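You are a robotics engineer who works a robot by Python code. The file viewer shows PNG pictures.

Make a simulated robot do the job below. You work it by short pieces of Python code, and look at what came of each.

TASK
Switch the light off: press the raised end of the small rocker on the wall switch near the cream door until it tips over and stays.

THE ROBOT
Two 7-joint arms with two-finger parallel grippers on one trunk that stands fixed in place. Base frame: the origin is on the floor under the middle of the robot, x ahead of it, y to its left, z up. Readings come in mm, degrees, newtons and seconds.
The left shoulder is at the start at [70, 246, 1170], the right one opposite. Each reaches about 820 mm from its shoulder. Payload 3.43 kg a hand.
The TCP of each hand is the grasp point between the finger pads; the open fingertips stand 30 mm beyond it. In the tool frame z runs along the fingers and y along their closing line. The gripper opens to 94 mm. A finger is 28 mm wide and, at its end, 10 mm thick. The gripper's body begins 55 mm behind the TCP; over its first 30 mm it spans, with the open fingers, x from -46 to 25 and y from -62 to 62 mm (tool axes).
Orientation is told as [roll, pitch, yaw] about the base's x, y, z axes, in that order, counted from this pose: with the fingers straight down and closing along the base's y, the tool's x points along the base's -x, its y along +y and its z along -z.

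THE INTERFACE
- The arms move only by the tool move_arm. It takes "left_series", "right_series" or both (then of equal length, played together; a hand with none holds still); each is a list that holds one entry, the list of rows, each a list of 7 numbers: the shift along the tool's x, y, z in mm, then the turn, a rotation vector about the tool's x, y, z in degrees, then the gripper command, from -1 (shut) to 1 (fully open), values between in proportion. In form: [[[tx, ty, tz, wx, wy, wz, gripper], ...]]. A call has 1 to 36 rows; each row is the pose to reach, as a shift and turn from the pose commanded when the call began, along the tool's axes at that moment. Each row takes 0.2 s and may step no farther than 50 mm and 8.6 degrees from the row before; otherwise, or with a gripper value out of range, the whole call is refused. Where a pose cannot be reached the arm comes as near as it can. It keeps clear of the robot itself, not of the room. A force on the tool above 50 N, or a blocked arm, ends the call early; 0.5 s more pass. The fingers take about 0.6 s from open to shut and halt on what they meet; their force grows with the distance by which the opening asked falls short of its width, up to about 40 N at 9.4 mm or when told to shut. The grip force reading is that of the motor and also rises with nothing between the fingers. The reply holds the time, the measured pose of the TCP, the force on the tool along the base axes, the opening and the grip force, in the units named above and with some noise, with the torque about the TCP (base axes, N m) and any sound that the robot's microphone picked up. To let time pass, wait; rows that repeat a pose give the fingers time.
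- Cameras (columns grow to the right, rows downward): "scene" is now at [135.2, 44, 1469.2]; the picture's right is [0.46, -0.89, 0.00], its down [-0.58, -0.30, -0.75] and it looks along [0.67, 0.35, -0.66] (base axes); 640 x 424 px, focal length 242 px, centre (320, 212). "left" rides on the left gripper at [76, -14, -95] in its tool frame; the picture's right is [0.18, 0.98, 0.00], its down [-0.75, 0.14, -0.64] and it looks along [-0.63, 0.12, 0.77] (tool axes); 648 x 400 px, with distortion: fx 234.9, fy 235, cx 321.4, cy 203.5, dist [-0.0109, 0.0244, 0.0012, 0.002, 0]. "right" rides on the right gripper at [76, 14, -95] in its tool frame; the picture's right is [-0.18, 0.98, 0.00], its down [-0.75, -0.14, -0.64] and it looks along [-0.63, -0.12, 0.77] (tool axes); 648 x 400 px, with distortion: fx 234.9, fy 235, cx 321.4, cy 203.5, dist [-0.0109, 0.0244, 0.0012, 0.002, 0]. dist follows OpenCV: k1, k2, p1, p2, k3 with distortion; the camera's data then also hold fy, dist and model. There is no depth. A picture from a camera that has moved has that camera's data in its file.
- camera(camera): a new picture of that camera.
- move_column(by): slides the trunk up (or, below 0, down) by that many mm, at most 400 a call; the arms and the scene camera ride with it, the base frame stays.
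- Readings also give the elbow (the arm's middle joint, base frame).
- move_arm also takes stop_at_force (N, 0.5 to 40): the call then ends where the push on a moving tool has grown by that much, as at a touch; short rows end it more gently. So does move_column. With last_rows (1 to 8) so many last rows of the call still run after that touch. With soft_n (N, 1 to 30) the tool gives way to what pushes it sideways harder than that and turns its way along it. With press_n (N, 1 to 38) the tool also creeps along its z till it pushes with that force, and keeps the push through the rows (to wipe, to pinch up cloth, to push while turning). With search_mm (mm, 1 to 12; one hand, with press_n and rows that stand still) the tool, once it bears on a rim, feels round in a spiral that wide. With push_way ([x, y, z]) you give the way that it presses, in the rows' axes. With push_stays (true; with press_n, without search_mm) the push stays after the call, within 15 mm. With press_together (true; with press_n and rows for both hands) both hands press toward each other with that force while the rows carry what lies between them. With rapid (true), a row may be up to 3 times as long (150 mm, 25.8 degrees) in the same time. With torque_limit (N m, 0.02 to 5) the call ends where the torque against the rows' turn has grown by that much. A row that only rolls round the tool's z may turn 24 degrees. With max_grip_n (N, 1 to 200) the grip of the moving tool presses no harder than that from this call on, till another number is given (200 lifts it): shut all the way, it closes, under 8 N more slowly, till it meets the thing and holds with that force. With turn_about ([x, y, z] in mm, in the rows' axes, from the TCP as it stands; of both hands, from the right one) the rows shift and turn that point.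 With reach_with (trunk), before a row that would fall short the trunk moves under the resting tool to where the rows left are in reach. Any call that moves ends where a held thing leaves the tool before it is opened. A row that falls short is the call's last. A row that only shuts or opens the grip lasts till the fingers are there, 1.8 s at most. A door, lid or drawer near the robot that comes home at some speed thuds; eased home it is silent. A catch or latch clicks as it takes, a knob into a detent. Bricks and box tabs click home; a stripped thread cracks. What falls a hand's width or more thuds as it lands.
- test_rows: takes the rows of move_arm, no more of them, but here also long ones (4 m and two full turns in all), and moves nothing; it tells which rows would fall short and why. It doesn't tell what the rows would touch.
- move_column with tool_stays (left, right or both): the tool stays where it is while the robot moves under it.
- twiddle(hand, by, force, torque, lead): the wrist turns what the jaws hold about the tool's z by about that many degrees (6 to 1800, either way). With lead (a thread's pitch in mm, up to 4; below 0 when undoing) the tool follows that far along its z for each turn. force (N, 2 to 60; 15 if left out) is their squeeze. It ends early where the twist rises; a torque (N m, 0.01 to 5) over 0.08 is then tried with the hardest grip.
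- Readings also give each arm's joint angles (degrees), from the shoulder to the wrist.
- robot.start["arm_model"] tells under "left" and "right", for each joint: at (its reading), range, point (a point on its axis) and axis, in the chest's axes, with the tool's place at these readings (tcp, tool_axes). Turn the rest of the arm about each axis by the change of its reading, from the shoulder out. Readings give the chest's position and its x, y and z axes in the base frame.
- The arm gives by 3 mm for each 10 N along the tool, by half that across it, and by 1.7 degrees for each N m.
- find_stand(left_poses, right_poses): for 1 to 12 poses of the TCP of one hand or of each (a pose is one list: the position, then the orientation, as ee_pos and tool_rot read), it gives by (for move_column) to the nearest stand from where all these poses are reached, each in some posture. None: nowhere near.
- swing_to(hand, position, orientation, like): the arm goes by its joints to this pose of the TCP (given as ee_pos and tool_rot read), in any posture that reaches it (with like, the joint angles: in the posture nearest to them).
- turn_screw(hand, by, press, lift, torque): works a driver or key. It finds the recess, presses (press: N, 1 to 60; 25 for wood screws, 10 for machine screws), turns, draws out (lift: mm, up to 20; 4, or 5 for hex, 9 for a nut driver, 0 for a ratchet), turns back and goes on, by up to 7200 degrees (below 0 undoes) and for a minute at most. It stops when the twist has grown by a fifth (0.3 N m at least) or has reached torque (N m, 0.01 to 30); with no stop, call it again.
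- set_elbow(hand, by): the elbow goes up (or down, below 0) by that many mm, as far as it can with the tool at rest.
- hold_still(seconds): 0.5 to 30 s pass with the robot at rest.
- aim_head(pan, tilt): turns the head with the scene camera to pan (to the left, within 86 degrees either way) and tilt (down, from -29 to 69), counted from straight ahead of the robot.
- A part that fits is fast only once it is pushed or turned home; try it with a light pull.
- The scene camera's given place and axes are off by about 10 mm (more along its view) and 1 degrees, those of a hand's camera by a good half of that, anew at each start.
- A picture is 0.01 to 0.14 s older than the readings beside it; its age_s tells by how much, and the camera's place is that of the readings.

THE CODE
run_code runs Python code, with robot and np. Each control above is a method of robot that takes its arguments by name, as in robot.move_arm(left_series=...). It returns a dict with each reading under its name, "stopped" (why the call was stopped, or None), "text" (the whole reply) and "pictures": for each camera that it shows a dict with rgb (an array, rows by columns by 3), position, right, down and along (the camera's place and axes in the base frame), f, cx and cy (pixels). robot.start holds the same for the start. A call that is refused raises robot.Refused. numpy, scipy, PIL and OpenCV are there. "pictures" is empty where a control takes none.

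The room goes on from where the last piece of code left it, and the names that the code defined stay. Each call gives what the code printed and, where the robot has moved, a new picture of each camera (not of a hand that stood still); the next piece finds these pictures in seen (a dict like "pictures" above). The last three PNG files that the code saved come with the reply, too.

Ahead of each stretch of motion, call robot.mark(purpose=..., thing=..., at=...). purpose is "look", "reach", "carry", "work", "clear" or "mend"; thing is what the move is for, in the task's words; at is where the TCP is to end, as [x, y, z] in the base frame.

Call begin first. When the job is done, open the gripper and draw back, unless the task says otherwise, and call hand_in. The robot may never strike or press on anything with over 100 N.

Request:
begin()

```text
The code runs in /workdir/runs/start0.
t: 0.0
left_ee_pos: [392.9, 290.7, 1357.6]
left_tool_rot: [0.0, 0.0, 0.0]
left_force: [0.4, -0.8, -0.6]
left_wrist_torque: [0.03, -0.02, -0.01]
left_finger_gap: 93.9
left_gripper_force: 0.0
left_joint angles: [169.6, 43.1, 46.3, 85.7, 22.9, -152.2, 95.2]
left_elbow: [131.7, 430.0, 1389.3]
right_ee_pos: [352.5, -57.5, 1364.6]
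right_tool_rot: [0.2, 0.1, -0.1]
right_force: [-0.3, 0.4, 0.0]
right_wrist_torque: [0.0, -0.02, -0.03]
right_finger_gap: 94.3
right_gripper_force: 0.1
right_joint angles: [155.0, 21.0, 74.4, 81.3, 94.7, 140.0, -171.8]
right_elbow: [198.5, -325.0, 1420.3]
trunk travel left (down, up): [-750.0, 90.0]
chest position: [-0.7, -0.3, 1169.7]
chest axes: [[1.0, 0.0, -0.0001], [0.0, 1.0, -0.0001], [0.0001, 0.0001, 1.0]]
head pan, tilt: [27.3, 41.1]
at 0 s; pictures: scene, right, left
```

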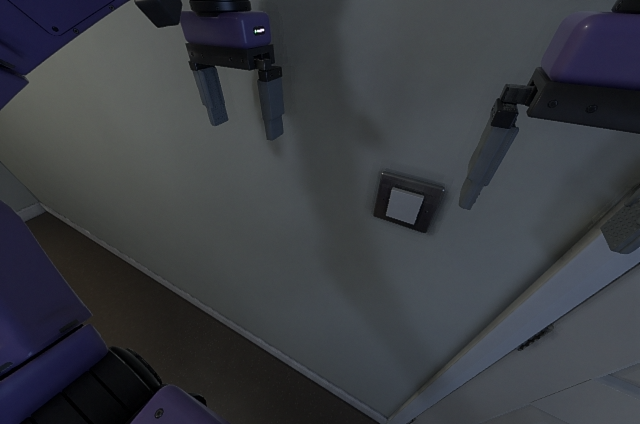

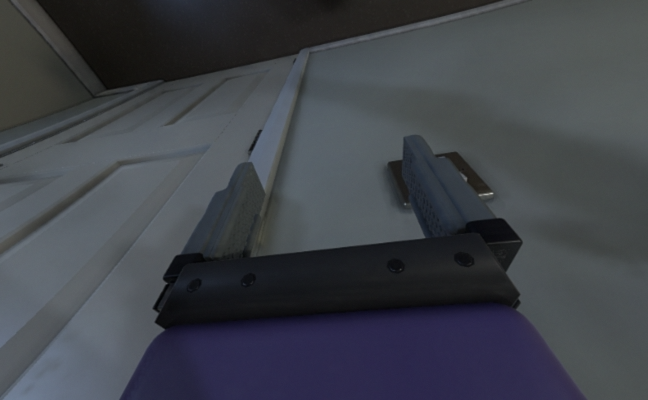

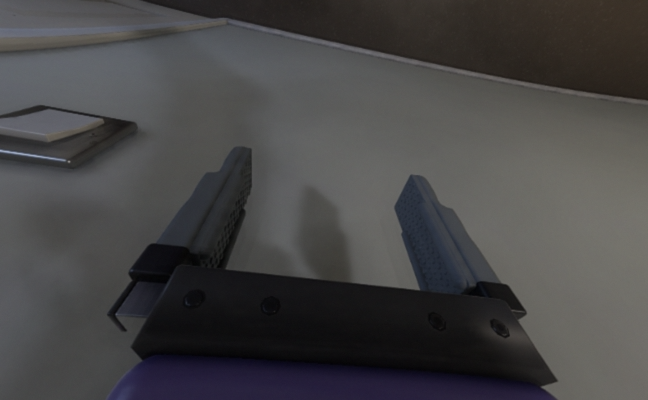

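```python
from PIL import Image
import cv2
print(robot.start.keys())
P=robot.start['pictures']
for k,v in P.items():
    print(k,{a:(b if a!='rgb' else b.shape) for a,b in v.items()})
def crop(p,box,s,name,g=1.0):
    im=p['rgb'][box[1]:box[3],box[0]:box[2]].astype(float)
    im=np.clip(255*(im/255)**g*1.0,0,255).astype(np.uint8)
    im=cv2.resize(im,None,fx=s,fy=s,interpolation=cv2.INTER_CUBIC)
    Image.fromarray(im).save(name)
crop(P['scene'],(360,155,460,245),10,'a.png',0.6)
crop(P['left'],(0,90,150,180),7,'b.png',0.6)
crop(P['right'],(375,130,515,230),7,'c.png',0.6)
print(robot.start['arm_model'])
```

```text
dict_keys(['stopped', 'text', 't', 'left_ee_pos', 'left_tool_rot', 'left_force', 'left_wrist_torque', 'left_finger_gap', 'left_gripper_force', 'left_joint angles', 'left_elbow', 'right_ee_pos', 'right_tool_rot', 'right_force', 'right_wrist_torque', 'right_finger_gap', 'right_gripper_force', 'right_joint angles', 'right_elbow', 'trunk travel left (down, up)', 'chest position', 'chest axes', 'head pan, tilt', 'pictures', 'arm_model'])
scene {'position': array([ 135.2,   44. , 1469.2]), 'right': array([ 0.4583, -0.8888,  0.    ]), 'down': array([-0.5846, -0.3014, -0.7533]), 'along': array([ 0.6695,  0.3452, -0.6577]), 'f': 241.7, 'cx': 320.0, 'cy': 212.0, 'age_s': 0.108, 'rgb': (424, 640, 3)}
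right {'position': array([ 276.8,  -44.2, 1458.5]), 'right': array([0.1862, 0.9825, 0.0017]), 'down': array([ 0.7541, -0.144 ,  0.6407]), 'along': array([ 0.6298, -0.118 , -0.7678]), 'f': 234.9, 'cx': 321.4, 'cy': 203.5, 'fy': 235.0, 'dist': array([-0.0109,  0.0244,  0.0012,  0.002 ,  0.    ]), 'model': 'radial', 'age_s': 0.086, 'rgb': (400, 648, 3)}
left {'position': array([ 318.9,  277.3, 1452.9]), 'right': array([-1.852e-01,  9.827e-01, -4.000e-04]), 'down': array([0.7527, 0.1421, 0.6428]), 'along': array([ 0.6318,  0.1188, -0.766 ]), 'f': 234.9, 'cx': 321.4, 'cy': 203.5, 'fy': 235.0, 'dist': array([-0.0109,  0.0244,  0.0012,  0.002 ,  0.    ]), 'model': 'radial', 'age_s': 0.108, 'rgb': (400, 648, 3)}
{'left': {'at': [169.6, 43.14, 46.28, 85.74, 22.89, -152.25, 95.17], 'range': [[-66.0, 170.0], [-23.0, 147.0], [-147.0, 147.0], [2.0, 144.0], [-164.0, 164.0], [-164.0, 164.0], [-172.0, 172.0]], 'point': [[69.9, 177.0, 0.1], [69.9, 246.2, 0.1], [81.3, 305.6, 62.4], [130.8, 428.5, 218.6], [216.1, 399.0, 283.3], [392.8, 291.0, 377.4], [392.8, 291.0, 322.4]], 'axis': [[0.0, -1.0, -0.0001], [-0.9836, 0.0, 0.1804], [-0.1317, -0.6837, -0.7178], [0.6256, 0.5044, -0.5952], [-0.7766, 0.4751, -0.4136], [-0.8625, 0.0782, 0.5], [-0.0002, 0.0002, 1.0]], 'slides': [False, False, False, False, False, False, False], 'tcp': [392.8, 290.9, 187.4], 'tool_axes': [[-1.0, 0.0001, -0.0002], [0.0001, 1.0, -0.0001], [0.0002, -0.0002, -1.0]]}, 'right': {'at': [155.03, 20.95, 74.44, 81.29, 94.74, 139.97, -171.82], 'range': [[-66.0, 170.0], [-23.0, 147.0], [-147.0, 147.0], [2.0, 144.0], [-164.0, 164.0], [-164.0, 164.0], [-172.0, 172.0]], 'point': [[69.9, -177.2, 0.1], [69.9, -246.4, 0.1], [104.1, -277.5, 73.6], [195.5, -323.3, 251.1], [252.8, -248.4, 309.8], [353.7, -58.5, 383.8], [353.7, -58.4, 328.8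]], 'axis': [[0.0, -1.0, -0.0001], [0.9066, 0.0, -0.422], [0.3941, -0.3577, 0.8466], [-0.8329, 0.2504, 0.4935], [0.4438, 0.8351, 0.3252], [-0.123, 0.8583, -0.4982], [-0.0013, 0.0022, -1.0]], 'slides': [False, False, False, False, False, False, False], 'tcp': [353.5, -58.1, 193.8], 'tool_axes': [[-1.0, 0.001, 0.0013], [0.001, 1.0, 0.0022], [-0.0013, 0.0022, -1.0]]}}
at 0 s; pictures: a.png, b.png, c.png
```

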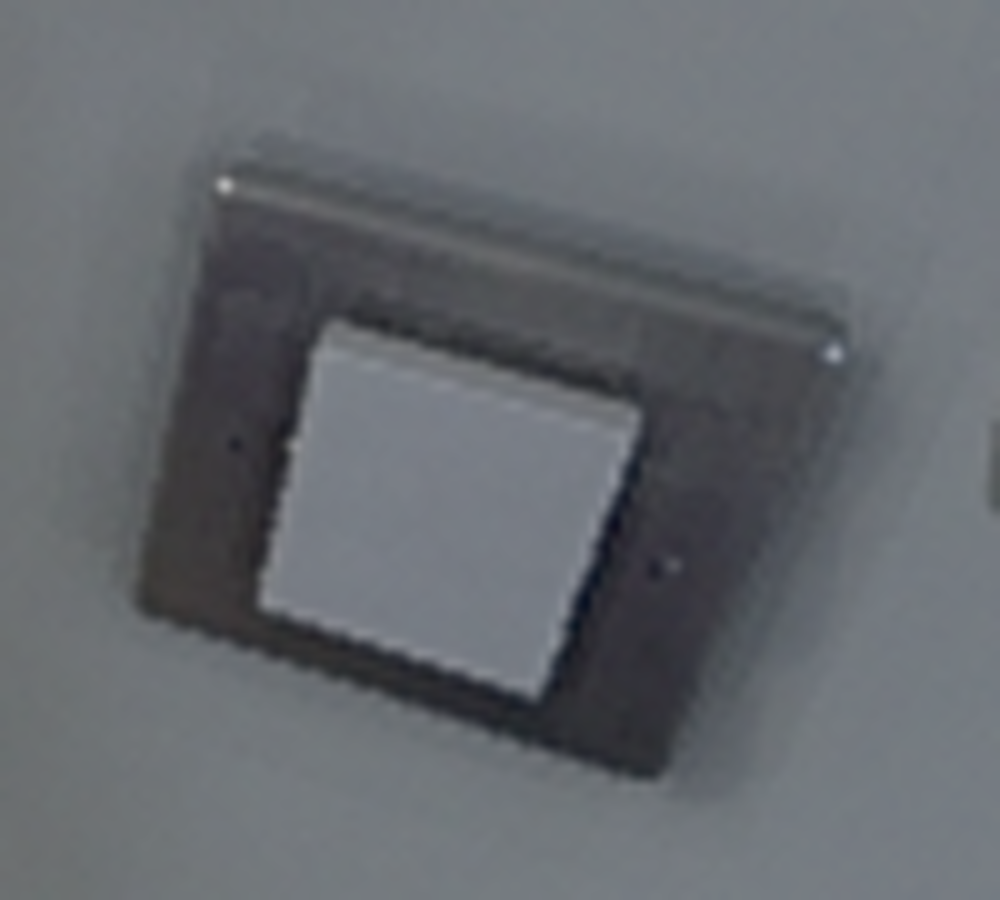

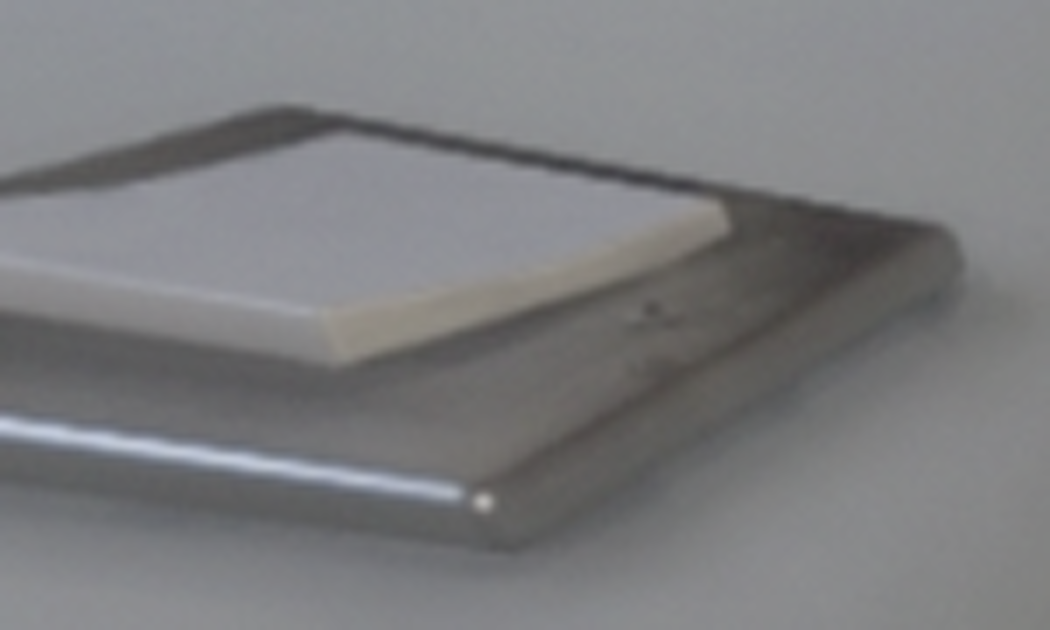

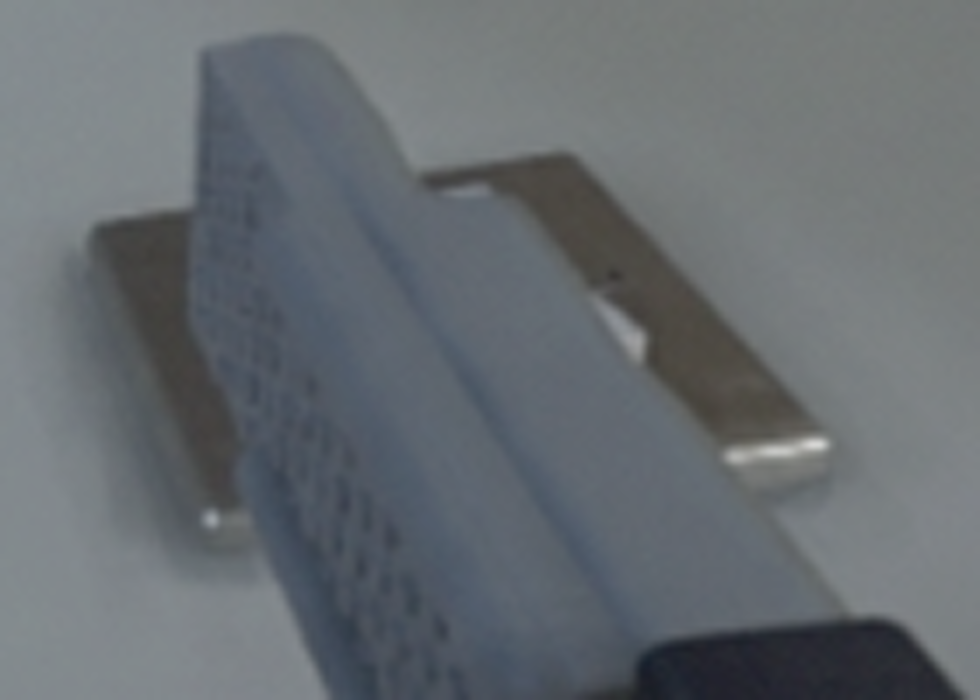

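```python
def ray(p,u,v):
    if 'dist' in p:
        K=np.array([[p['f'],0,p['cx']],[0,p['fy'],p['cy']],[0,0,1]])
        x,y=cv2.undistortPoints(np.array([[[u,v]]],float),K,np.array(p['dist']))[0,0]
    else:
        x,y=(u-p['cx'])/p['f'],(v-p['cy'])/p['f']
    d=x*np.array(p['right'])+y*np.array(p['down'])+np.array(p['along'])
    return np.array(p['position'],float),d/np.linalg.norm(d)
def tri(rs):
    A=np.zeros((3,3));b=np.zeros(3)
    for o,d in rs:
        M=np.eye(3)-np.outer(d,d);A+=M;b+=M@o
    X=np.linalg.solve(A,b)
    return X,[round(float(np.linalg.norm(np.cross(X-o,d))),1) for o,d in rs]
def proj(p,X):
    d=np.array(X)-p['position'];c=np.array([d@p['right'],d@p['down'],d@p['along']])
    if 'dist' in p:
        K=np.array([[p['f'],0,p['cx']],[0,p['fy'],p['cy']],[0,0,1]])
        return cv2.projectPoints(c[None],np.zeros(3),np.zeros(3),K,np.array(p['dist']))[0][0,0]
    return np.array([p['cx']+p['f']*c[0]/c[2],p['cy']+p['f']*c[1]/c[2]])
S=lambda x,y:ray(P['scene'],360+x/10-.5,155+y/10-.5)
L=lambda x,y:ray(P['left'],x/7-.5,90+y/7-.5)
R=lambda x,y:ray(P['right'],375+x/7-.5,130+y/7-.5)
np.set_printoptions(precision=1,suppress=True)
print('plate TL',tri([S(224,186),L(484,500),R(822,443)]))
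print('plate TR',tri([S(833,354),R(211,519)]))
print('plate BL',tri([S(140,606),L(945,228),R(570,153)]))
print('plate BR',tri([S(660,778),L(280,105),R(92,230)]))
print('rock TL',tri([S(322,342),L(322,314),R(643,335)]))
print('rock BL',tri([S(259,603),L(718,202),R(487,186)]))
print('rock BR',tri([S(536,699),L(345,130)]))
print('screw L',tri([S(236,443),L(652,310),R(615,274)]))
def onz(r,z):
    o,d=r;return o+d*(z-o[2])/d[2]
for k,pts in dict(scene=[(45,211),(200,310),(385,424)],left=[(228,19),(440,65),(640,99)],right=[(310,49),(420,25),(520,1)]).items():
    print(k,[onz(ray(P[k],*q),0) for q in pts])
for k in P:
    crop(P[k],(0,0,P[k]['rgb'].shape[1],P[k]['rgb'].shape[0]),2,k+'.png',0.6)
```

```text
plate TL (array([ 448. ,   97.4, 1279.4]), [5.4, 6.4, 6.5])
plate TR (array([ 449.9,   15.1, 1271.9]), [4.0, 4.0])
plate BL (array([ 446.5,   97.7, 1197.4]), [5.2, 6.1, 6.4])
plate BR (array([ 446.4,   13.9, 1197.1]), [4.4, 6.3, 5.8])
rock TL (array([ 435.6,   77.5, 1265.6]), [5.1, 6.2, 6.5])
rock BL (array([ 441.5,   77.9, 1210.8]), [5.5, 6.4, 6.2])
rock BR (array([ 441.1,   37.4, 1214.2]), [4.9, 4.9])
screw L (array([ 444.1,   87.2, 1238.1]), [5.5, 6.6, 6.4])
scene [array([ 472.9, 3091.3,    0. ]), array([ 447.8, 1057.3,    0. ]), array([ 447.2, -132.3,    0. ])]
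left [array([ 451. , -161.9,    0. ]), array([440.6, 948.6,   0. ]), array([ 430.8, 2112.3,    0. ])]
right [array([ 428.1, -132.1,    0. ]), array([436.2, 421.5,   0. ]), array([445.9, 857.1,   0. ])]
at 0 s; pictures: scene.png, right.png, left.png
```

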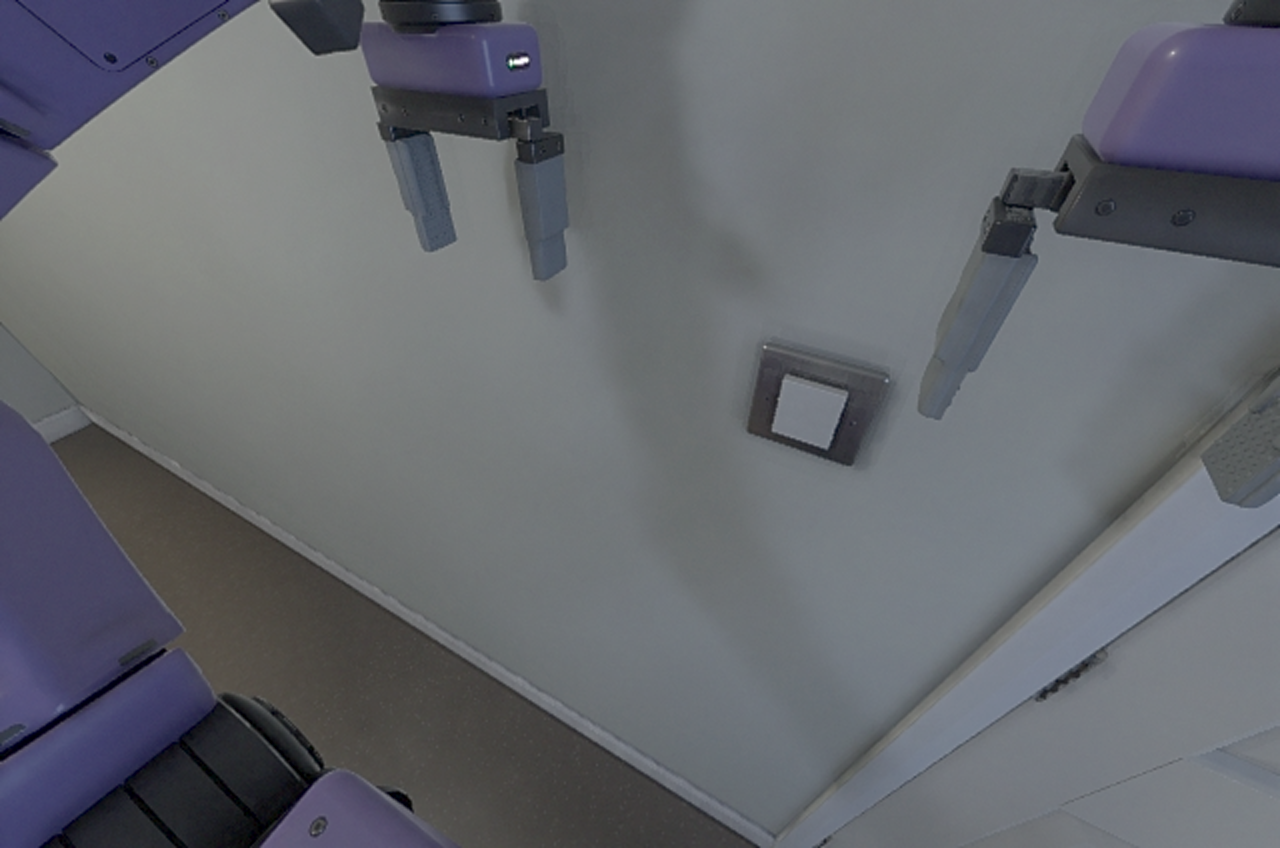

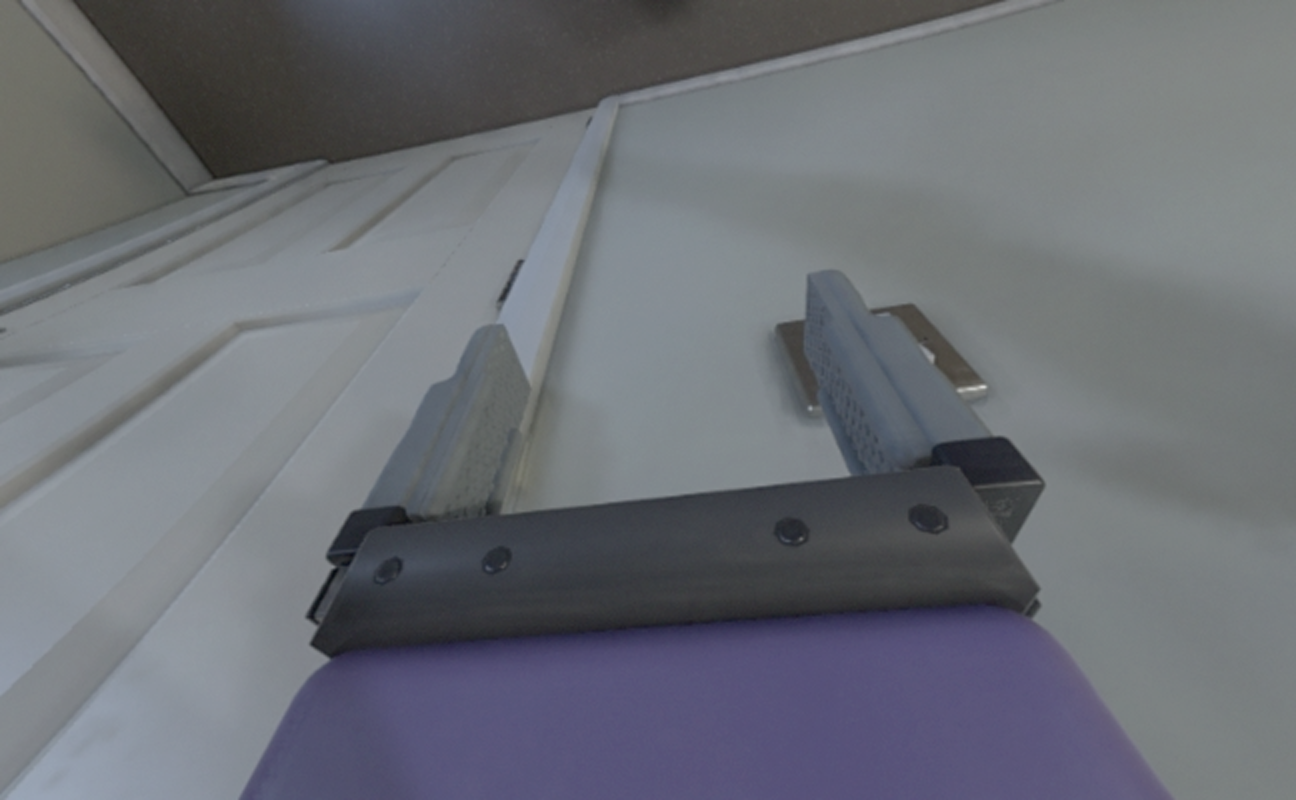

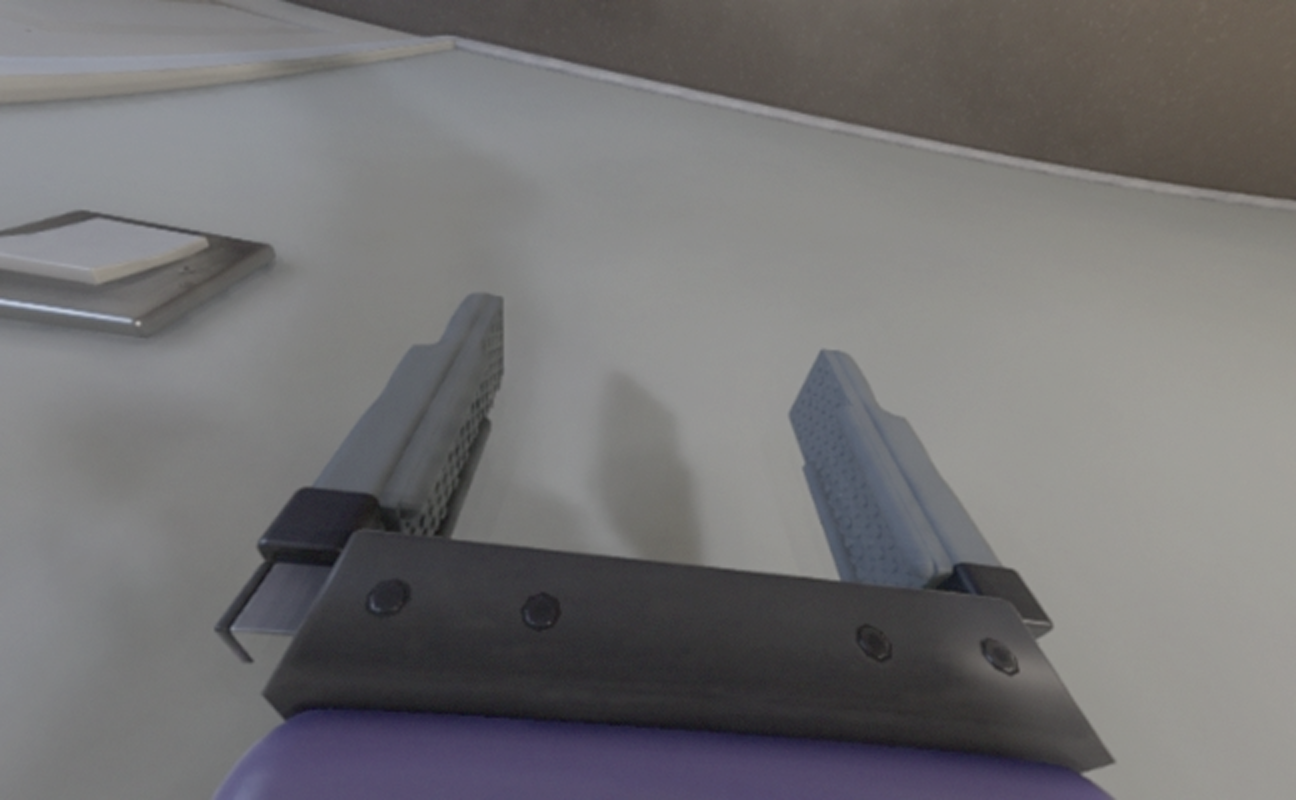

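```python
from scipy.spatial.transform import Rotation as Ro, Slerp
R0=np.diag([-1.,1,-1])
def Rm(rpy): return Ro.from_euler('xyz',rpy,degrees=True).as_matrix()@R0
def row(p0,Ra,p,Rb,g):
    return list(map(float,np.r_[Ra.T@(np.array(p)-p0),Ro.from_matrix(Ra.T@Rb).as_rotvec(degrees=True),g]))
def path(p0,r0,p1,r1,n,g0,g1,ease=True):
    p0=np.array(p0,float);p1=np.array(p1,float);Ra=Rm(r0);Rb=Rm(r1)
    sl=Slerp([0,1],Ro.from_matrix([Ra,Rb]));rows=[]
    for i in range(1,n+1):
        t=i/n; s=(0.5*t+0.5*(3*t*t-2*t**3)) if ease else t
        rows.append(row(p0,Ra,p0+(p1-p0)*s,sl(s).as_matrix(),g0+(g1-g0)*min(1,t*1.5)))
    return rows
st=robot.start
for hand,yaws in (('right',(0,15,30)),('left',(0,-15,-30))):
  for pitch in (-60,-75):
    for yaw in yaws:
        r1=[0,pitch,yaw];Rb=Rm(r1)
        tip=np.array([436,57,1257.]);tcp=tip-Rb@np.array([-12,0,30])
        p0=np.array(st[hand+'_ee_pos']);r0=st[hand+'_tool_rot']
        rows=path(p0,r0,tcp-[50,0,0],r1,14,1,-1)+[row(p0,Rm(r0),tcp+[d,0,0],Rb,-1) for d in (-25,0,8)]
        o=robot.test_rows(**{hand+'_series':[rows]})
        print(hand,pitch,yaw,tcp,o['text'][:500])
```

```text
right -60 0 [ 404.    57.  1261.6] every row is in reach
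right -60 15 [ 405.1   48.7 1261.6] every row is in reach
right -60 30 [ 408.3   41.  1261.6] every row is in reach
right -75 0 [ 403.9   57.  1253.2] every row is in reach
right -75 15 [ 405.    48.7 1253.2] every row is in reach
right -75 30 [ 408.2   41.  1253.2] every row is in reach
left -60 0 [ 404.    57.  1261.6] every row is in reach
left -60 -15 [ 405.1   65.3 1261.6] every row is in reach
left -60 -30 [ 408.3   73.  1261.6] every row is in reach
left -75 0 [ 403.9   57.  1253.2] every row is in reach
left -75 -15 [ 405.    65.3 1253.2] left hand would fall short: row 12, 13, 14, 15, 16, 17 (row 12: joint 4 at its end (1 is at the shoulder); short by 18.0 mm and 6.0 degrees; the last pose is in reach with the trunk moved by -50.0 mm; with reach_with the robot looks for a place from which the rows are in reach)
left -75 -30 [ 408.2   73.  1253.2] left hand would fall short: row 11, 12, 13, 14, 15, 16, 17 (row 11: joint 4 at its end (1 is at the shoulder); short by 7.0 mm and 2.0 degrees; the last pose is in reach with the trunk moved by -50.0 mm; with reach_with the robot looks for a place from which the rows are in reach)
at 0 s; pictures: scene
```

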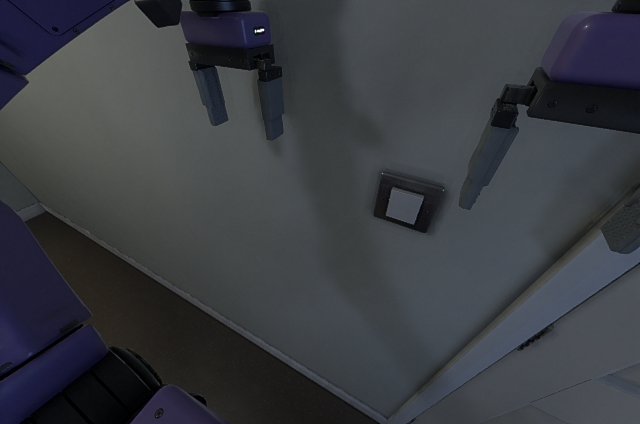

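```python
r1=[0,-68,0];Rb=Rm(r1)
p0=np.array(st['right_ee_pos']);r0=st['right_tool_rot']
pre=np.array([358,57,1258.])
rows=path(p0,r0,pre,r1,12,1,-1)
t=robot.test_rows(right_series=[rows]);print(t['text'])
if 'every row' in t['text']:
    robot.mark(purpose='reach',thing='raised end of the rocker on the wall switch',at=pre.tolist())
    o1=robot.move_arm(right_series=[rows]);print(o1['text'])
```

```text
every row is in reach
t: 3.0
left_ee_pos: [392.9, 291.0, 1357.5]
left_tool_rot: [0.0, 0.0, 0.0]
left_force: [-0.3, 0.0, 0.0]
left_wrist_torque: [-0.03, 0.02, 0.03]
left_finger_gap: 93.9
left_gripper_force: 0.1
left_joint angles: [169.6, 43.1, 46.3, 85.7, 22.9, -152.3, 95.1]
left_elbow: [131.1, 429.9, 1386.4]
right_ee_pos: [359.8, 57.3, 1257.1]
right_tool_rot: [-0.1, -68.0, 0.2]
right_force: [0.4, 0.1, -0.3]
right_wrist_torque: [-0.01, 0.01, -0.02]
right_finger_gap: 0.1
right_gripper_force: 30.7
right_joint angles: [155.0, 9.0, 83.8, 121.3, 51.5, 103.6, -100.0]
right_elbow: [195.3, -261.0, 1429.4]
right joints allow a turn about the tool's z of: [320.0, -80.0]
trunk travel left (down, up): [-750.0, 90.0]
chest position: [-0.8, -0.1, 1169.6]
chest axes: [[1.0, 0.0, 0.0], [0.0, 1.0, -0.0002], [0.0, 0.0002, 1.0]]
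head pan, tilt: [27.3, 41.1]
at 3 s; pictures: scene, right
```

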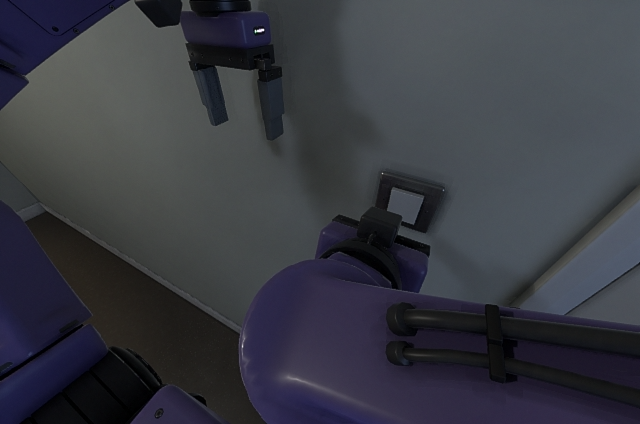

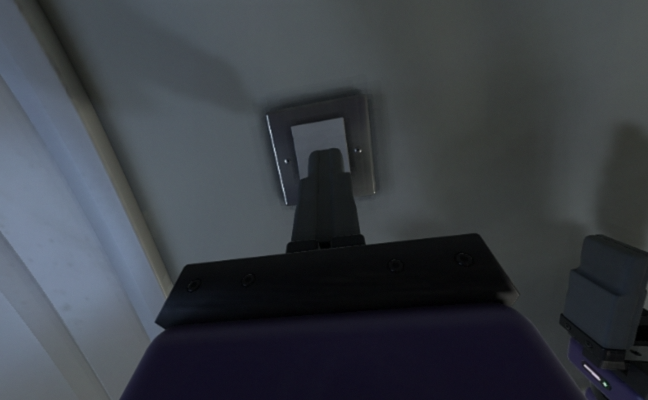

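```python
def avg(cam,n=4):
    ps=[robot.camera(camera=cam) for _ in range(n)]
    p=dict(ps[-1]['pictures'][cam]);p['rgb']=np.mean([q['pictures'][cam]['rgb'].astype(float) for q in ps],0)
    return p,ps[-1]
R1,rr=avg('right');L1,_=avg('left');S1,_=avg('scene')
print(rr['text']);print({k:v for k,v in R1.items() if k!='rgb'})
crop(R1,(250,80,390,220),7,'a.png',0.55)
crop(L1,(0,80,200,220),6,'b.png',0.6)
crop(S1,(360,155,460,245),10,'c.png',0.6)
```

```text
taken
{'position': array([ 242.5,   70.2, 1222.3]), 'right': array([0.1, 1. , 0.2]), 'down': array([-0.3, -0.1,  0.9]), 'along': array([ 0.9, -0.1,  0.3]), 'f': 234.9, 'cx': 321.4, 'cy': 203.5, 'fy': 235.0, 'dist': array([-0.,  0.,  0.,  0.,  0.]), 'model': 'radial', 'age_s': 0.086}
at 3 s; pictures: a.png, b.png, c.png
```

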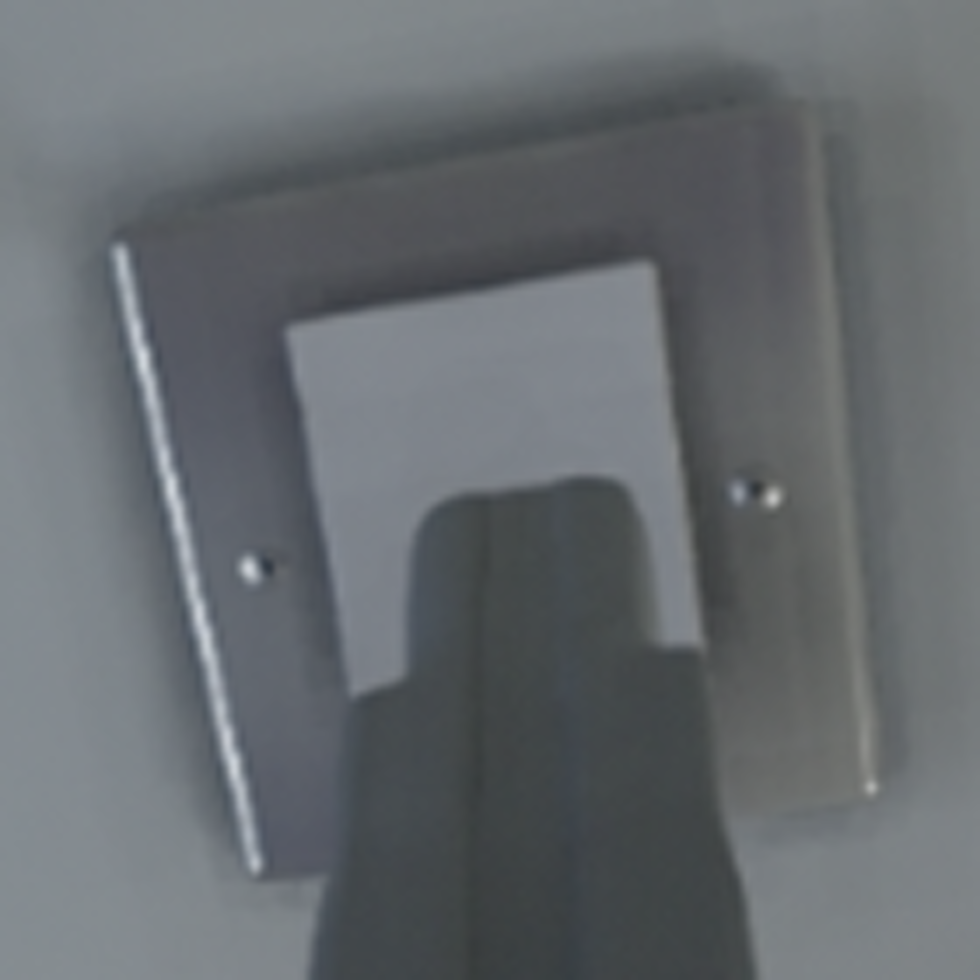

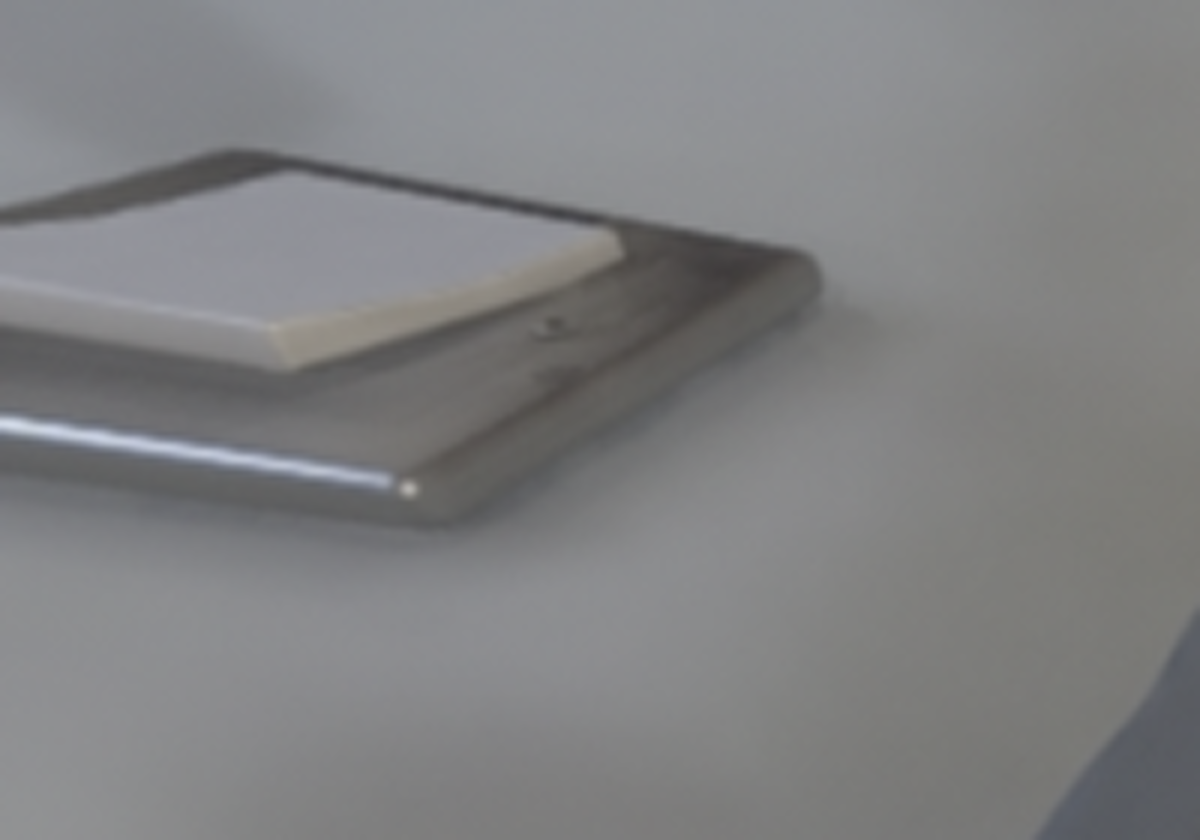

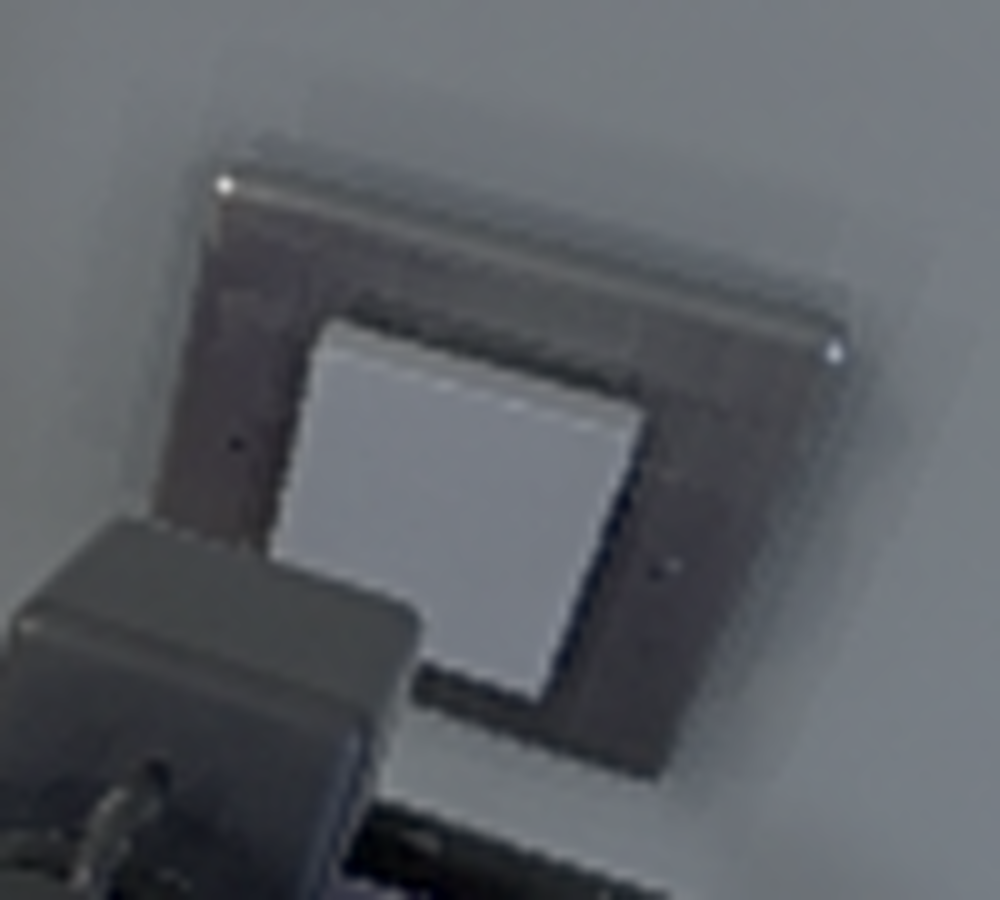

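```python
from scipy.optimize import least_squares
np.set_printoptions(precision=2,suppress=True)
sc=lambda x,y:(360+x/10-.5,155+y/10-.5)
lc=lambda x,y:(x/7-.5,90+y/7-.5)
rc=lambda x,y:(375+x/7-.5,130+y/7-.5)
r1c=lambda x,y:(250+x/7-.5,80+y/7-.5)
obs=[('scene',P['scene'],dict(pTL=sc(224,186),pTR=sc(833,354),pBL=sc(146,600),pBR=sc(656,770),rTL=sc(322,342),rTR=sc(636,432),rBL=sc(259,603),rBR=sc(536,699),sL=sc(236,443),sR=sc(660,568))),
('left',P['left'],dict(pTL=lc(484,500),pBL=lc(940,230),pBR=lc(282,108),rTL=lc(322,314),rBL=lc(718,202),rBR=lc(345,130),sL=lc(648,312))),
('right',P['right'],dict(pTL=rc(822,443),pTR=rc(211,519),pBL=rc(566,157),pBR=rc(97,233),rTL=rc(643,335),rBL=rc(487,186),sL=rc(615,274))),
('right',R1,dict(pTL=r1c(871,788),pTR=r1c(256,868),pBL=r1c(812,108),pBR=r1c(119,246),rBL=r1c(654,259),rBR=r1c(286,326),sL=r1c(755,491),sR=r1c(258,567)))]
def model(q):
    x,y,z,h,w,xt,zt,xb,zb,s,xs=q[:11]
    return dict(pTL=[x,y+h,z+h],pTR=[x,y-h,z+h],pBL=[x,y+h,z-h],pBR=[x,y-h,z-h],rTL=[x+xt,y+w,z+zt],rTR=[x+xt,y-w,z+zt],rBL=[x+xb,y+w,z+zb],rBR=[x+xb,y-w,z+zb],sL=[x+xs,y+s,z],sR=[x+xs,y-s,z])
ci=dict(scene=11,left=17,right=23)
def adj(p,e):
    M=np.array([p['right'],p['down'],p['along']]).T
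    M2=M@Ro.from_rotvec(e[3:],degrees=True).as_matrix()
    p=dict(p);p['position']=p['position']+M@e[:3];p['right'],p['down'],p['along']=M2.T
    return p
def res(q):
    m=model(q);r=[]
    for c,p,ob in obs:
        pp=adj(p,q[ci[c]:ci[c]+6])
        for k,uv in ob.items(): r+=list((proj(pp,m[k])-uv)/0.7)
    r+=list(q[11:17]/[6,6,10,.7,.7,.7])+list(q[17:23]/[4,4,5,.4,.4,.4])+list(q[23:29]/[4,4,5,.4,.4,.4])
    return np.array(r)
q0=np.r_[447,56,1238,41,20,-11,26,-5,-26,30,0,np.zeros(18)]
sol=least_squares(res,q0);q=sol.x
print(q[:11],q[11:].reshape(3,6),np.sqrt(np.mean(sol.fun**2)),sep='\n')
print('sd',np.sqrt(np.diag(np.linalg.inv(sol.jac.T@sol.jac)))[:11])
pos=np.array(o1['right_ee_pos']);Rn=Rm(o1['right_tool_rot'])
for nm,pp in(('raw',R1),('adj',adj(R1,q[23:29]))):
    for t_ in ([14,0,30],[10,0,30],[14,10,30],[14,-10,30],[-14,0,30]):
        print(nm,t_,(proj(pp,pos+Rn@t_)+.5-[250,80])*7)
```

```text
[ 440.15   55.38 1244.04   40.96   21.66  -11.77   27.1    -5.51  -27.87
   31.     -3.25]
[[  3.27  -1.66  -4.85  -0.48   0.08  -0.38]
 [  0.64  -7.54  -5.04   0.09  -0.03   0.11]
 [  1.73   1.95 -10.33  -0.43   0.09  -0.34]]
0.6564568754921857
sd [0.86 2.92 1.4  0.29 0.27 0.52 0.55 0.47 0.39 0.36 0.52]
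raw [14, 0, 30] [485.49 483.57]
raw [10, 0, 30] [494.38 525.89]
raw [14, 10, 30] [604.14 463.29]
raw [14, -10, 30] [368.95 503.56]
raw [-14, 0, 30] [541.74 751.12]
adj [14, 0, 30] [467.17 475.56]
adj [10, 0, 30] [475.53 515.05]
adj [14, 10, 30] [577.58 457.36]
adj [14, -10, 30] [358.59 493.51]
adj [-14, 0, 30] [520.41 726.69]
at 3 s; pictures: none, as the robot has not moved
```

```python
h2=lambda x,y:(x/2-.5,y/2-.5)
pl,Rl=np.array(st['left_ee_pos']),Rm(st['left_tool_rot']);pr,Rr=np.array(st['right_ee_pos']),Rm(st['right_tool_rot'])
fo=[('right',R1,pos,Rn,(1,0),r1c(528,484),1),
('right',P['right'],pr,Rr,(1,47),rc(205,50),1.5),('right',P['right'],pr,Rr,(-1,47),rc(190,315),2),
('right',P['right'],pr,Rr,(1,-47),h2(500,325),1.5),('right',P['right'],pr,Rr,(-1,-47),h2(530,385),2),
('left',P['left'],pl,Rl,(1,-47),h2(502,297),1.5),('left',P['left'],pl,Rl,(1,47),h2(823,350),1.5),('left',P['left'],pl,Rl,(-1,47),h2(790,415),2),
('scene',P['scene'],pl,Rl,(0,-52),h2(549,274),2),('scene',P['scene'],pl,Rl,(0,52),h2(437,245),2),('scene',P['scene'],pr,Rr,(0,52),h2(933,407),3)]
def res2(q):
    r=list(res(q))
    for c,p,a,B,(sx,y),uv,s in fo:
        r+=list((proj(adj(p,q[ci[c]:ci[c]+6]),a+B@[sx*q[29],y,q[30]])-uv)/s)
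    return np.array(r+[(q[29]-13)/2,(q[30]-30)/1.5])
sol=least_squares(res2,np.r_[q,13,30]);q2=sol.x
print(q2[:11],q2[11:29].reshape(3,6),q2[29:],np.sqrt(np.mean(sol.fun**2)),sep='\n');print(sol.fun[-24:])
print('sd',np.sqrt(np.diag(np.linalg.inv(sol.jac.T@sol.jac)))[:11])
for k,v in model(q2).items():print(k,np.array(v))
print('upper tip edge',pos+Rn@[-q2[29],0,q2[30]],'lower',pos+Rn@[q2[29],0,q2[30]])
```

```text
[ 440.69   50.65 1244.27   40.86   21.62  -11.52   26.77   -5.48  -27.76
   30.94   -3.16]
[[ 7.41 -2.86 -4.87 -0.75  0.2  -0.22]
 [-4.53 -7.57 -2.38  0.06 -0.41  0.27]
 [-3.58  1.92 -8.83 -0.62  0.27 -0.22]]
[13.21 28.56]
0.702793167471635
[-0.78 -0.28 -0.65 -0.02 -0.28 -0.32  1.03 -0.21  0.16  0.92  1.28  0.62
 -0.75 -0.24 -0.41 -0.18  0.24 -0.3   0.24  0.06  0.65 -1.19  0.11 -0.96]
sd [0.68 0.51 0.77 0.22 0.24 0.5  0.49 0.46 0.37 0.32 0.52]
pTL [ 440.69   91.5  1285.13]
pTR [ 440.69    9.79 1285.13]
pBL [ 440.69   91.5  1203.42]
pBR [ 440.69    9.79 1203.42]
rTL [ 429.17   72.27 1271.04]
rTR [ 429.17   29.03 1271.04]
rBL [ 435.22   72.27 1216.51]
rBR [ 435.22   29.03 1216.51]
sL [ 437.53   81.59 1244.27]
sR [ 437.53   19.71 1244.27]
upper tip edge [ 391.23   57.36 1258.65] lower [ 381.33   57.33 1234.15]
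at 3 s; pictures: none, as the robot has not moved
```

```python
cur=np.array(o1['right_ee_pos']);Rc=Rm(r1)
off=Rc@[-q2[29],0,q2[30]]
tip0=cur+off
dy,dz=50.7-tip0[1],1263.0-tip0[2]
xs=[4,9,14,19,24,29,33,36]+list(np.arange(37.5,50.1,1.25))
rows=[]
for d in xs:
    s=min(1,d/29)
    rows.append(row(cur,Rc,cur+[d,dy*s,dz*s],Rc,-1))
print(tip0,dy,dz,len(rows),robot.test_rows(right_series=[rows])['text'])
robot.mark(purpose='work',thing='raised end of the rocker on the wall switch',at=(cur+[45,dy,dz]).tolist())
o2=robot.move_arm(right_series=[rows],stop_at_force=9);print(o2['text'])
print('tip',np.array(o2['right_ee_pos'])+off)
L2,_=avg('left');crop(L2,(0,80,200,220),6,'b.png',0.6)
```

```text
[ 391.23   57.3  1258.65] -6.599999999999994 4.346424196596445 19 every row is in reach
t: 7.4
left_ee_pos: [392.6, 292.0, 1358.0]
left_tool_rot: [0.0, 0.0, 0.0]
left_force: [0.1, -0.1, 0.2]
left_wrist_torque: [-0.02, 0.0, -0.04]
left_finger_gap: 93.9
left_gripper_force: 0.0
left_joint angles: [169.6, 43.1, 46.3, 85.7, 22.9, -152.2, 95.1]
left_elbow: [131.1, 429.9, 1386.4]
right_ee_pos: [401.7, 50.1, 1261.7]
right_tool_rot: [-0.3, -67.9, 0.4]
right_force: [-3.9, -0.2, -1.2]
right_wrist_torque: [0.03, 0.04, 0.0]
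right_finger_gap: 0.1
right_gripper_force: 31.0
right_joint angles: [152.2, 11.0, 79.3, 118.4, 49.1, 98.9, -101.9]
right_elbow: [211.1, -272.3, 1420.4]
right joints allow a turn about the tool's z of: [330.0, -80.0]
trunk travel left (down, up): [-750.0, 90.0]
chest position: [-0.9, 0.7, 1169.9]
chest axes: [[1.0, 0.0, 0.0009], [0.0, 1.0, 0.0], [-0.0009, 0.0, 1.0]]
head pan, tilt: [27.3, 41.1]
heard: click
stopped in row 19 (right hand): the force on the tool changed by as much as was asked; the commanded pose now lies on the row's line, as far along as the tool got
tip [ 433.13   50.1  1263.25]
at 7 s; pictures: scene, right, b.png
```

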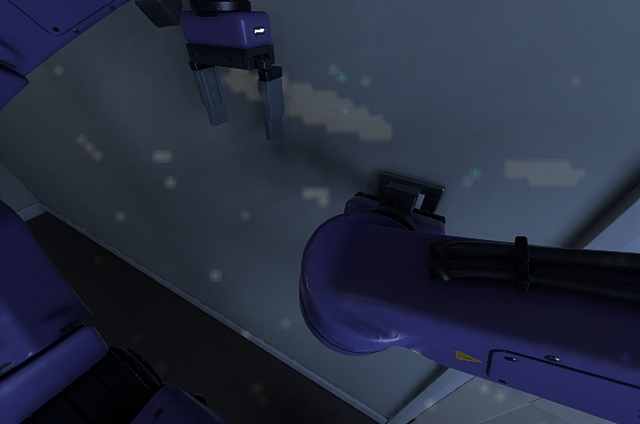

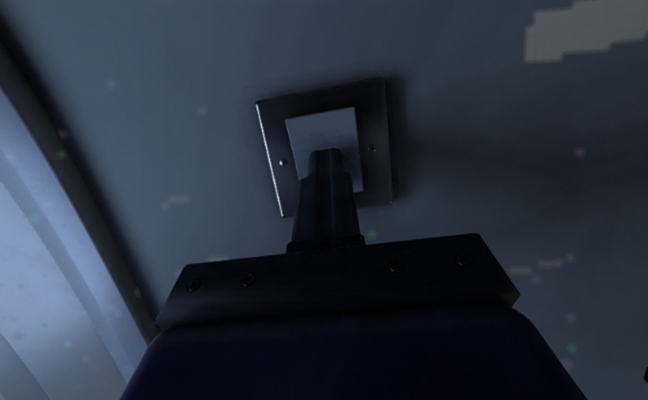

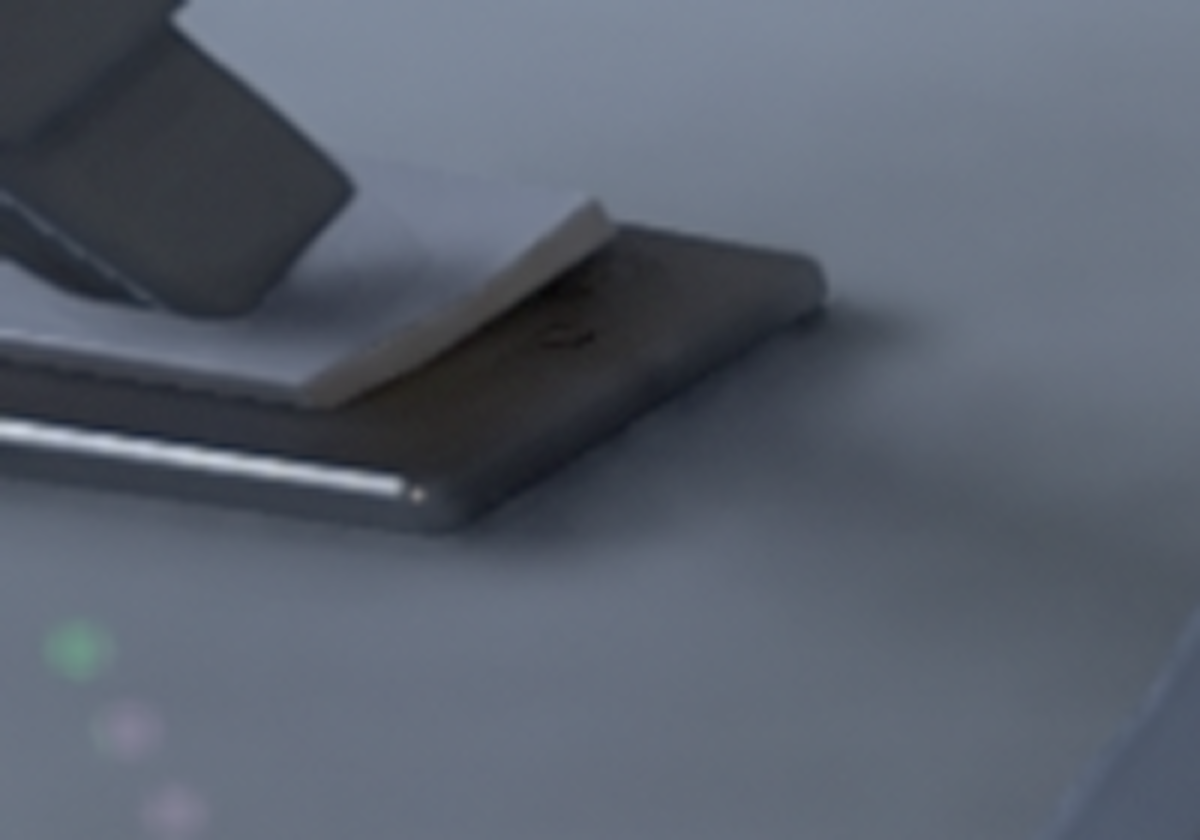

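```python
cur=np.array(o2['right_ee_pos'])
rows=[row(cur,Rc,cur+[-d,-0.25*max(0,d-15),0.2*max(0,d-15)],Rc,g) for d,g in ((6,-1),(18,-1),(35,-0.5),(53,0.1),(68,0.7),(77,1),(80,1))]
t=robot.test_rows(right_series=[rows]);print(t['text'])
if 'every row' in t['text']:
    robot.mark(purpose='clear',thing='wall switch',at=(cur+[-80,-16.25,13]).tolist())
    o3=robot.move_arm(right_series=[rows]);print(o3['text'])
    L3,_=avg('left');crop(L3,(0,80,200,220),6,'b.png',0.6)
```

```text
every row is in reach
t: 9.4
left_ee_pos: [393.8, 290.7, 1357.8]
left_tool_rot: [0.0, 0.0, 0.0]
left_force: [0.1, -0.2, 0.6]
left_wrist_torque: [0.01, 0.03, -0.01]
left_finger_gap: 93.9
left_gripper_force: 0.0
left_joint angles: [169.5, 43.2, 46.3, 85.8, 22.7, -152.1, 95.1]
left_elbow: [132.1, 430.9, 1387.8]
right_ee_pos: [324.6, 33.4, 1273.8]
right_tool_rot: [0.0, -68.0, 0.3]
right_force: [-0.4, -0.6, 0.5]
right_wrist_torque: [0.02, -0.02, -0.02]
right_finger_gap: 94.0
right_gripper_force: 0.2
right_joint angles: [156.9, 14.4, 89.4, 126.2, 53.5, 109.1, -103.4]
right_elbow: [183.2, -290.6, 1432.3]
right joints allow a turn about the tool's z of: [320.0, -70.0]
trunk travel left (down, up): [-750.0, 90.0]
chest position: [-0.2, 1.2, 1170.4]
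chest axes: [[1.0, 0.0, -0.0002], [0.0, 1.0, -0.0001], [0.0002, 0.0001, 1.0]]
head pan, tilt: [27.3, 41.1]
at 9 s; pictures: scene, right, b.png
```

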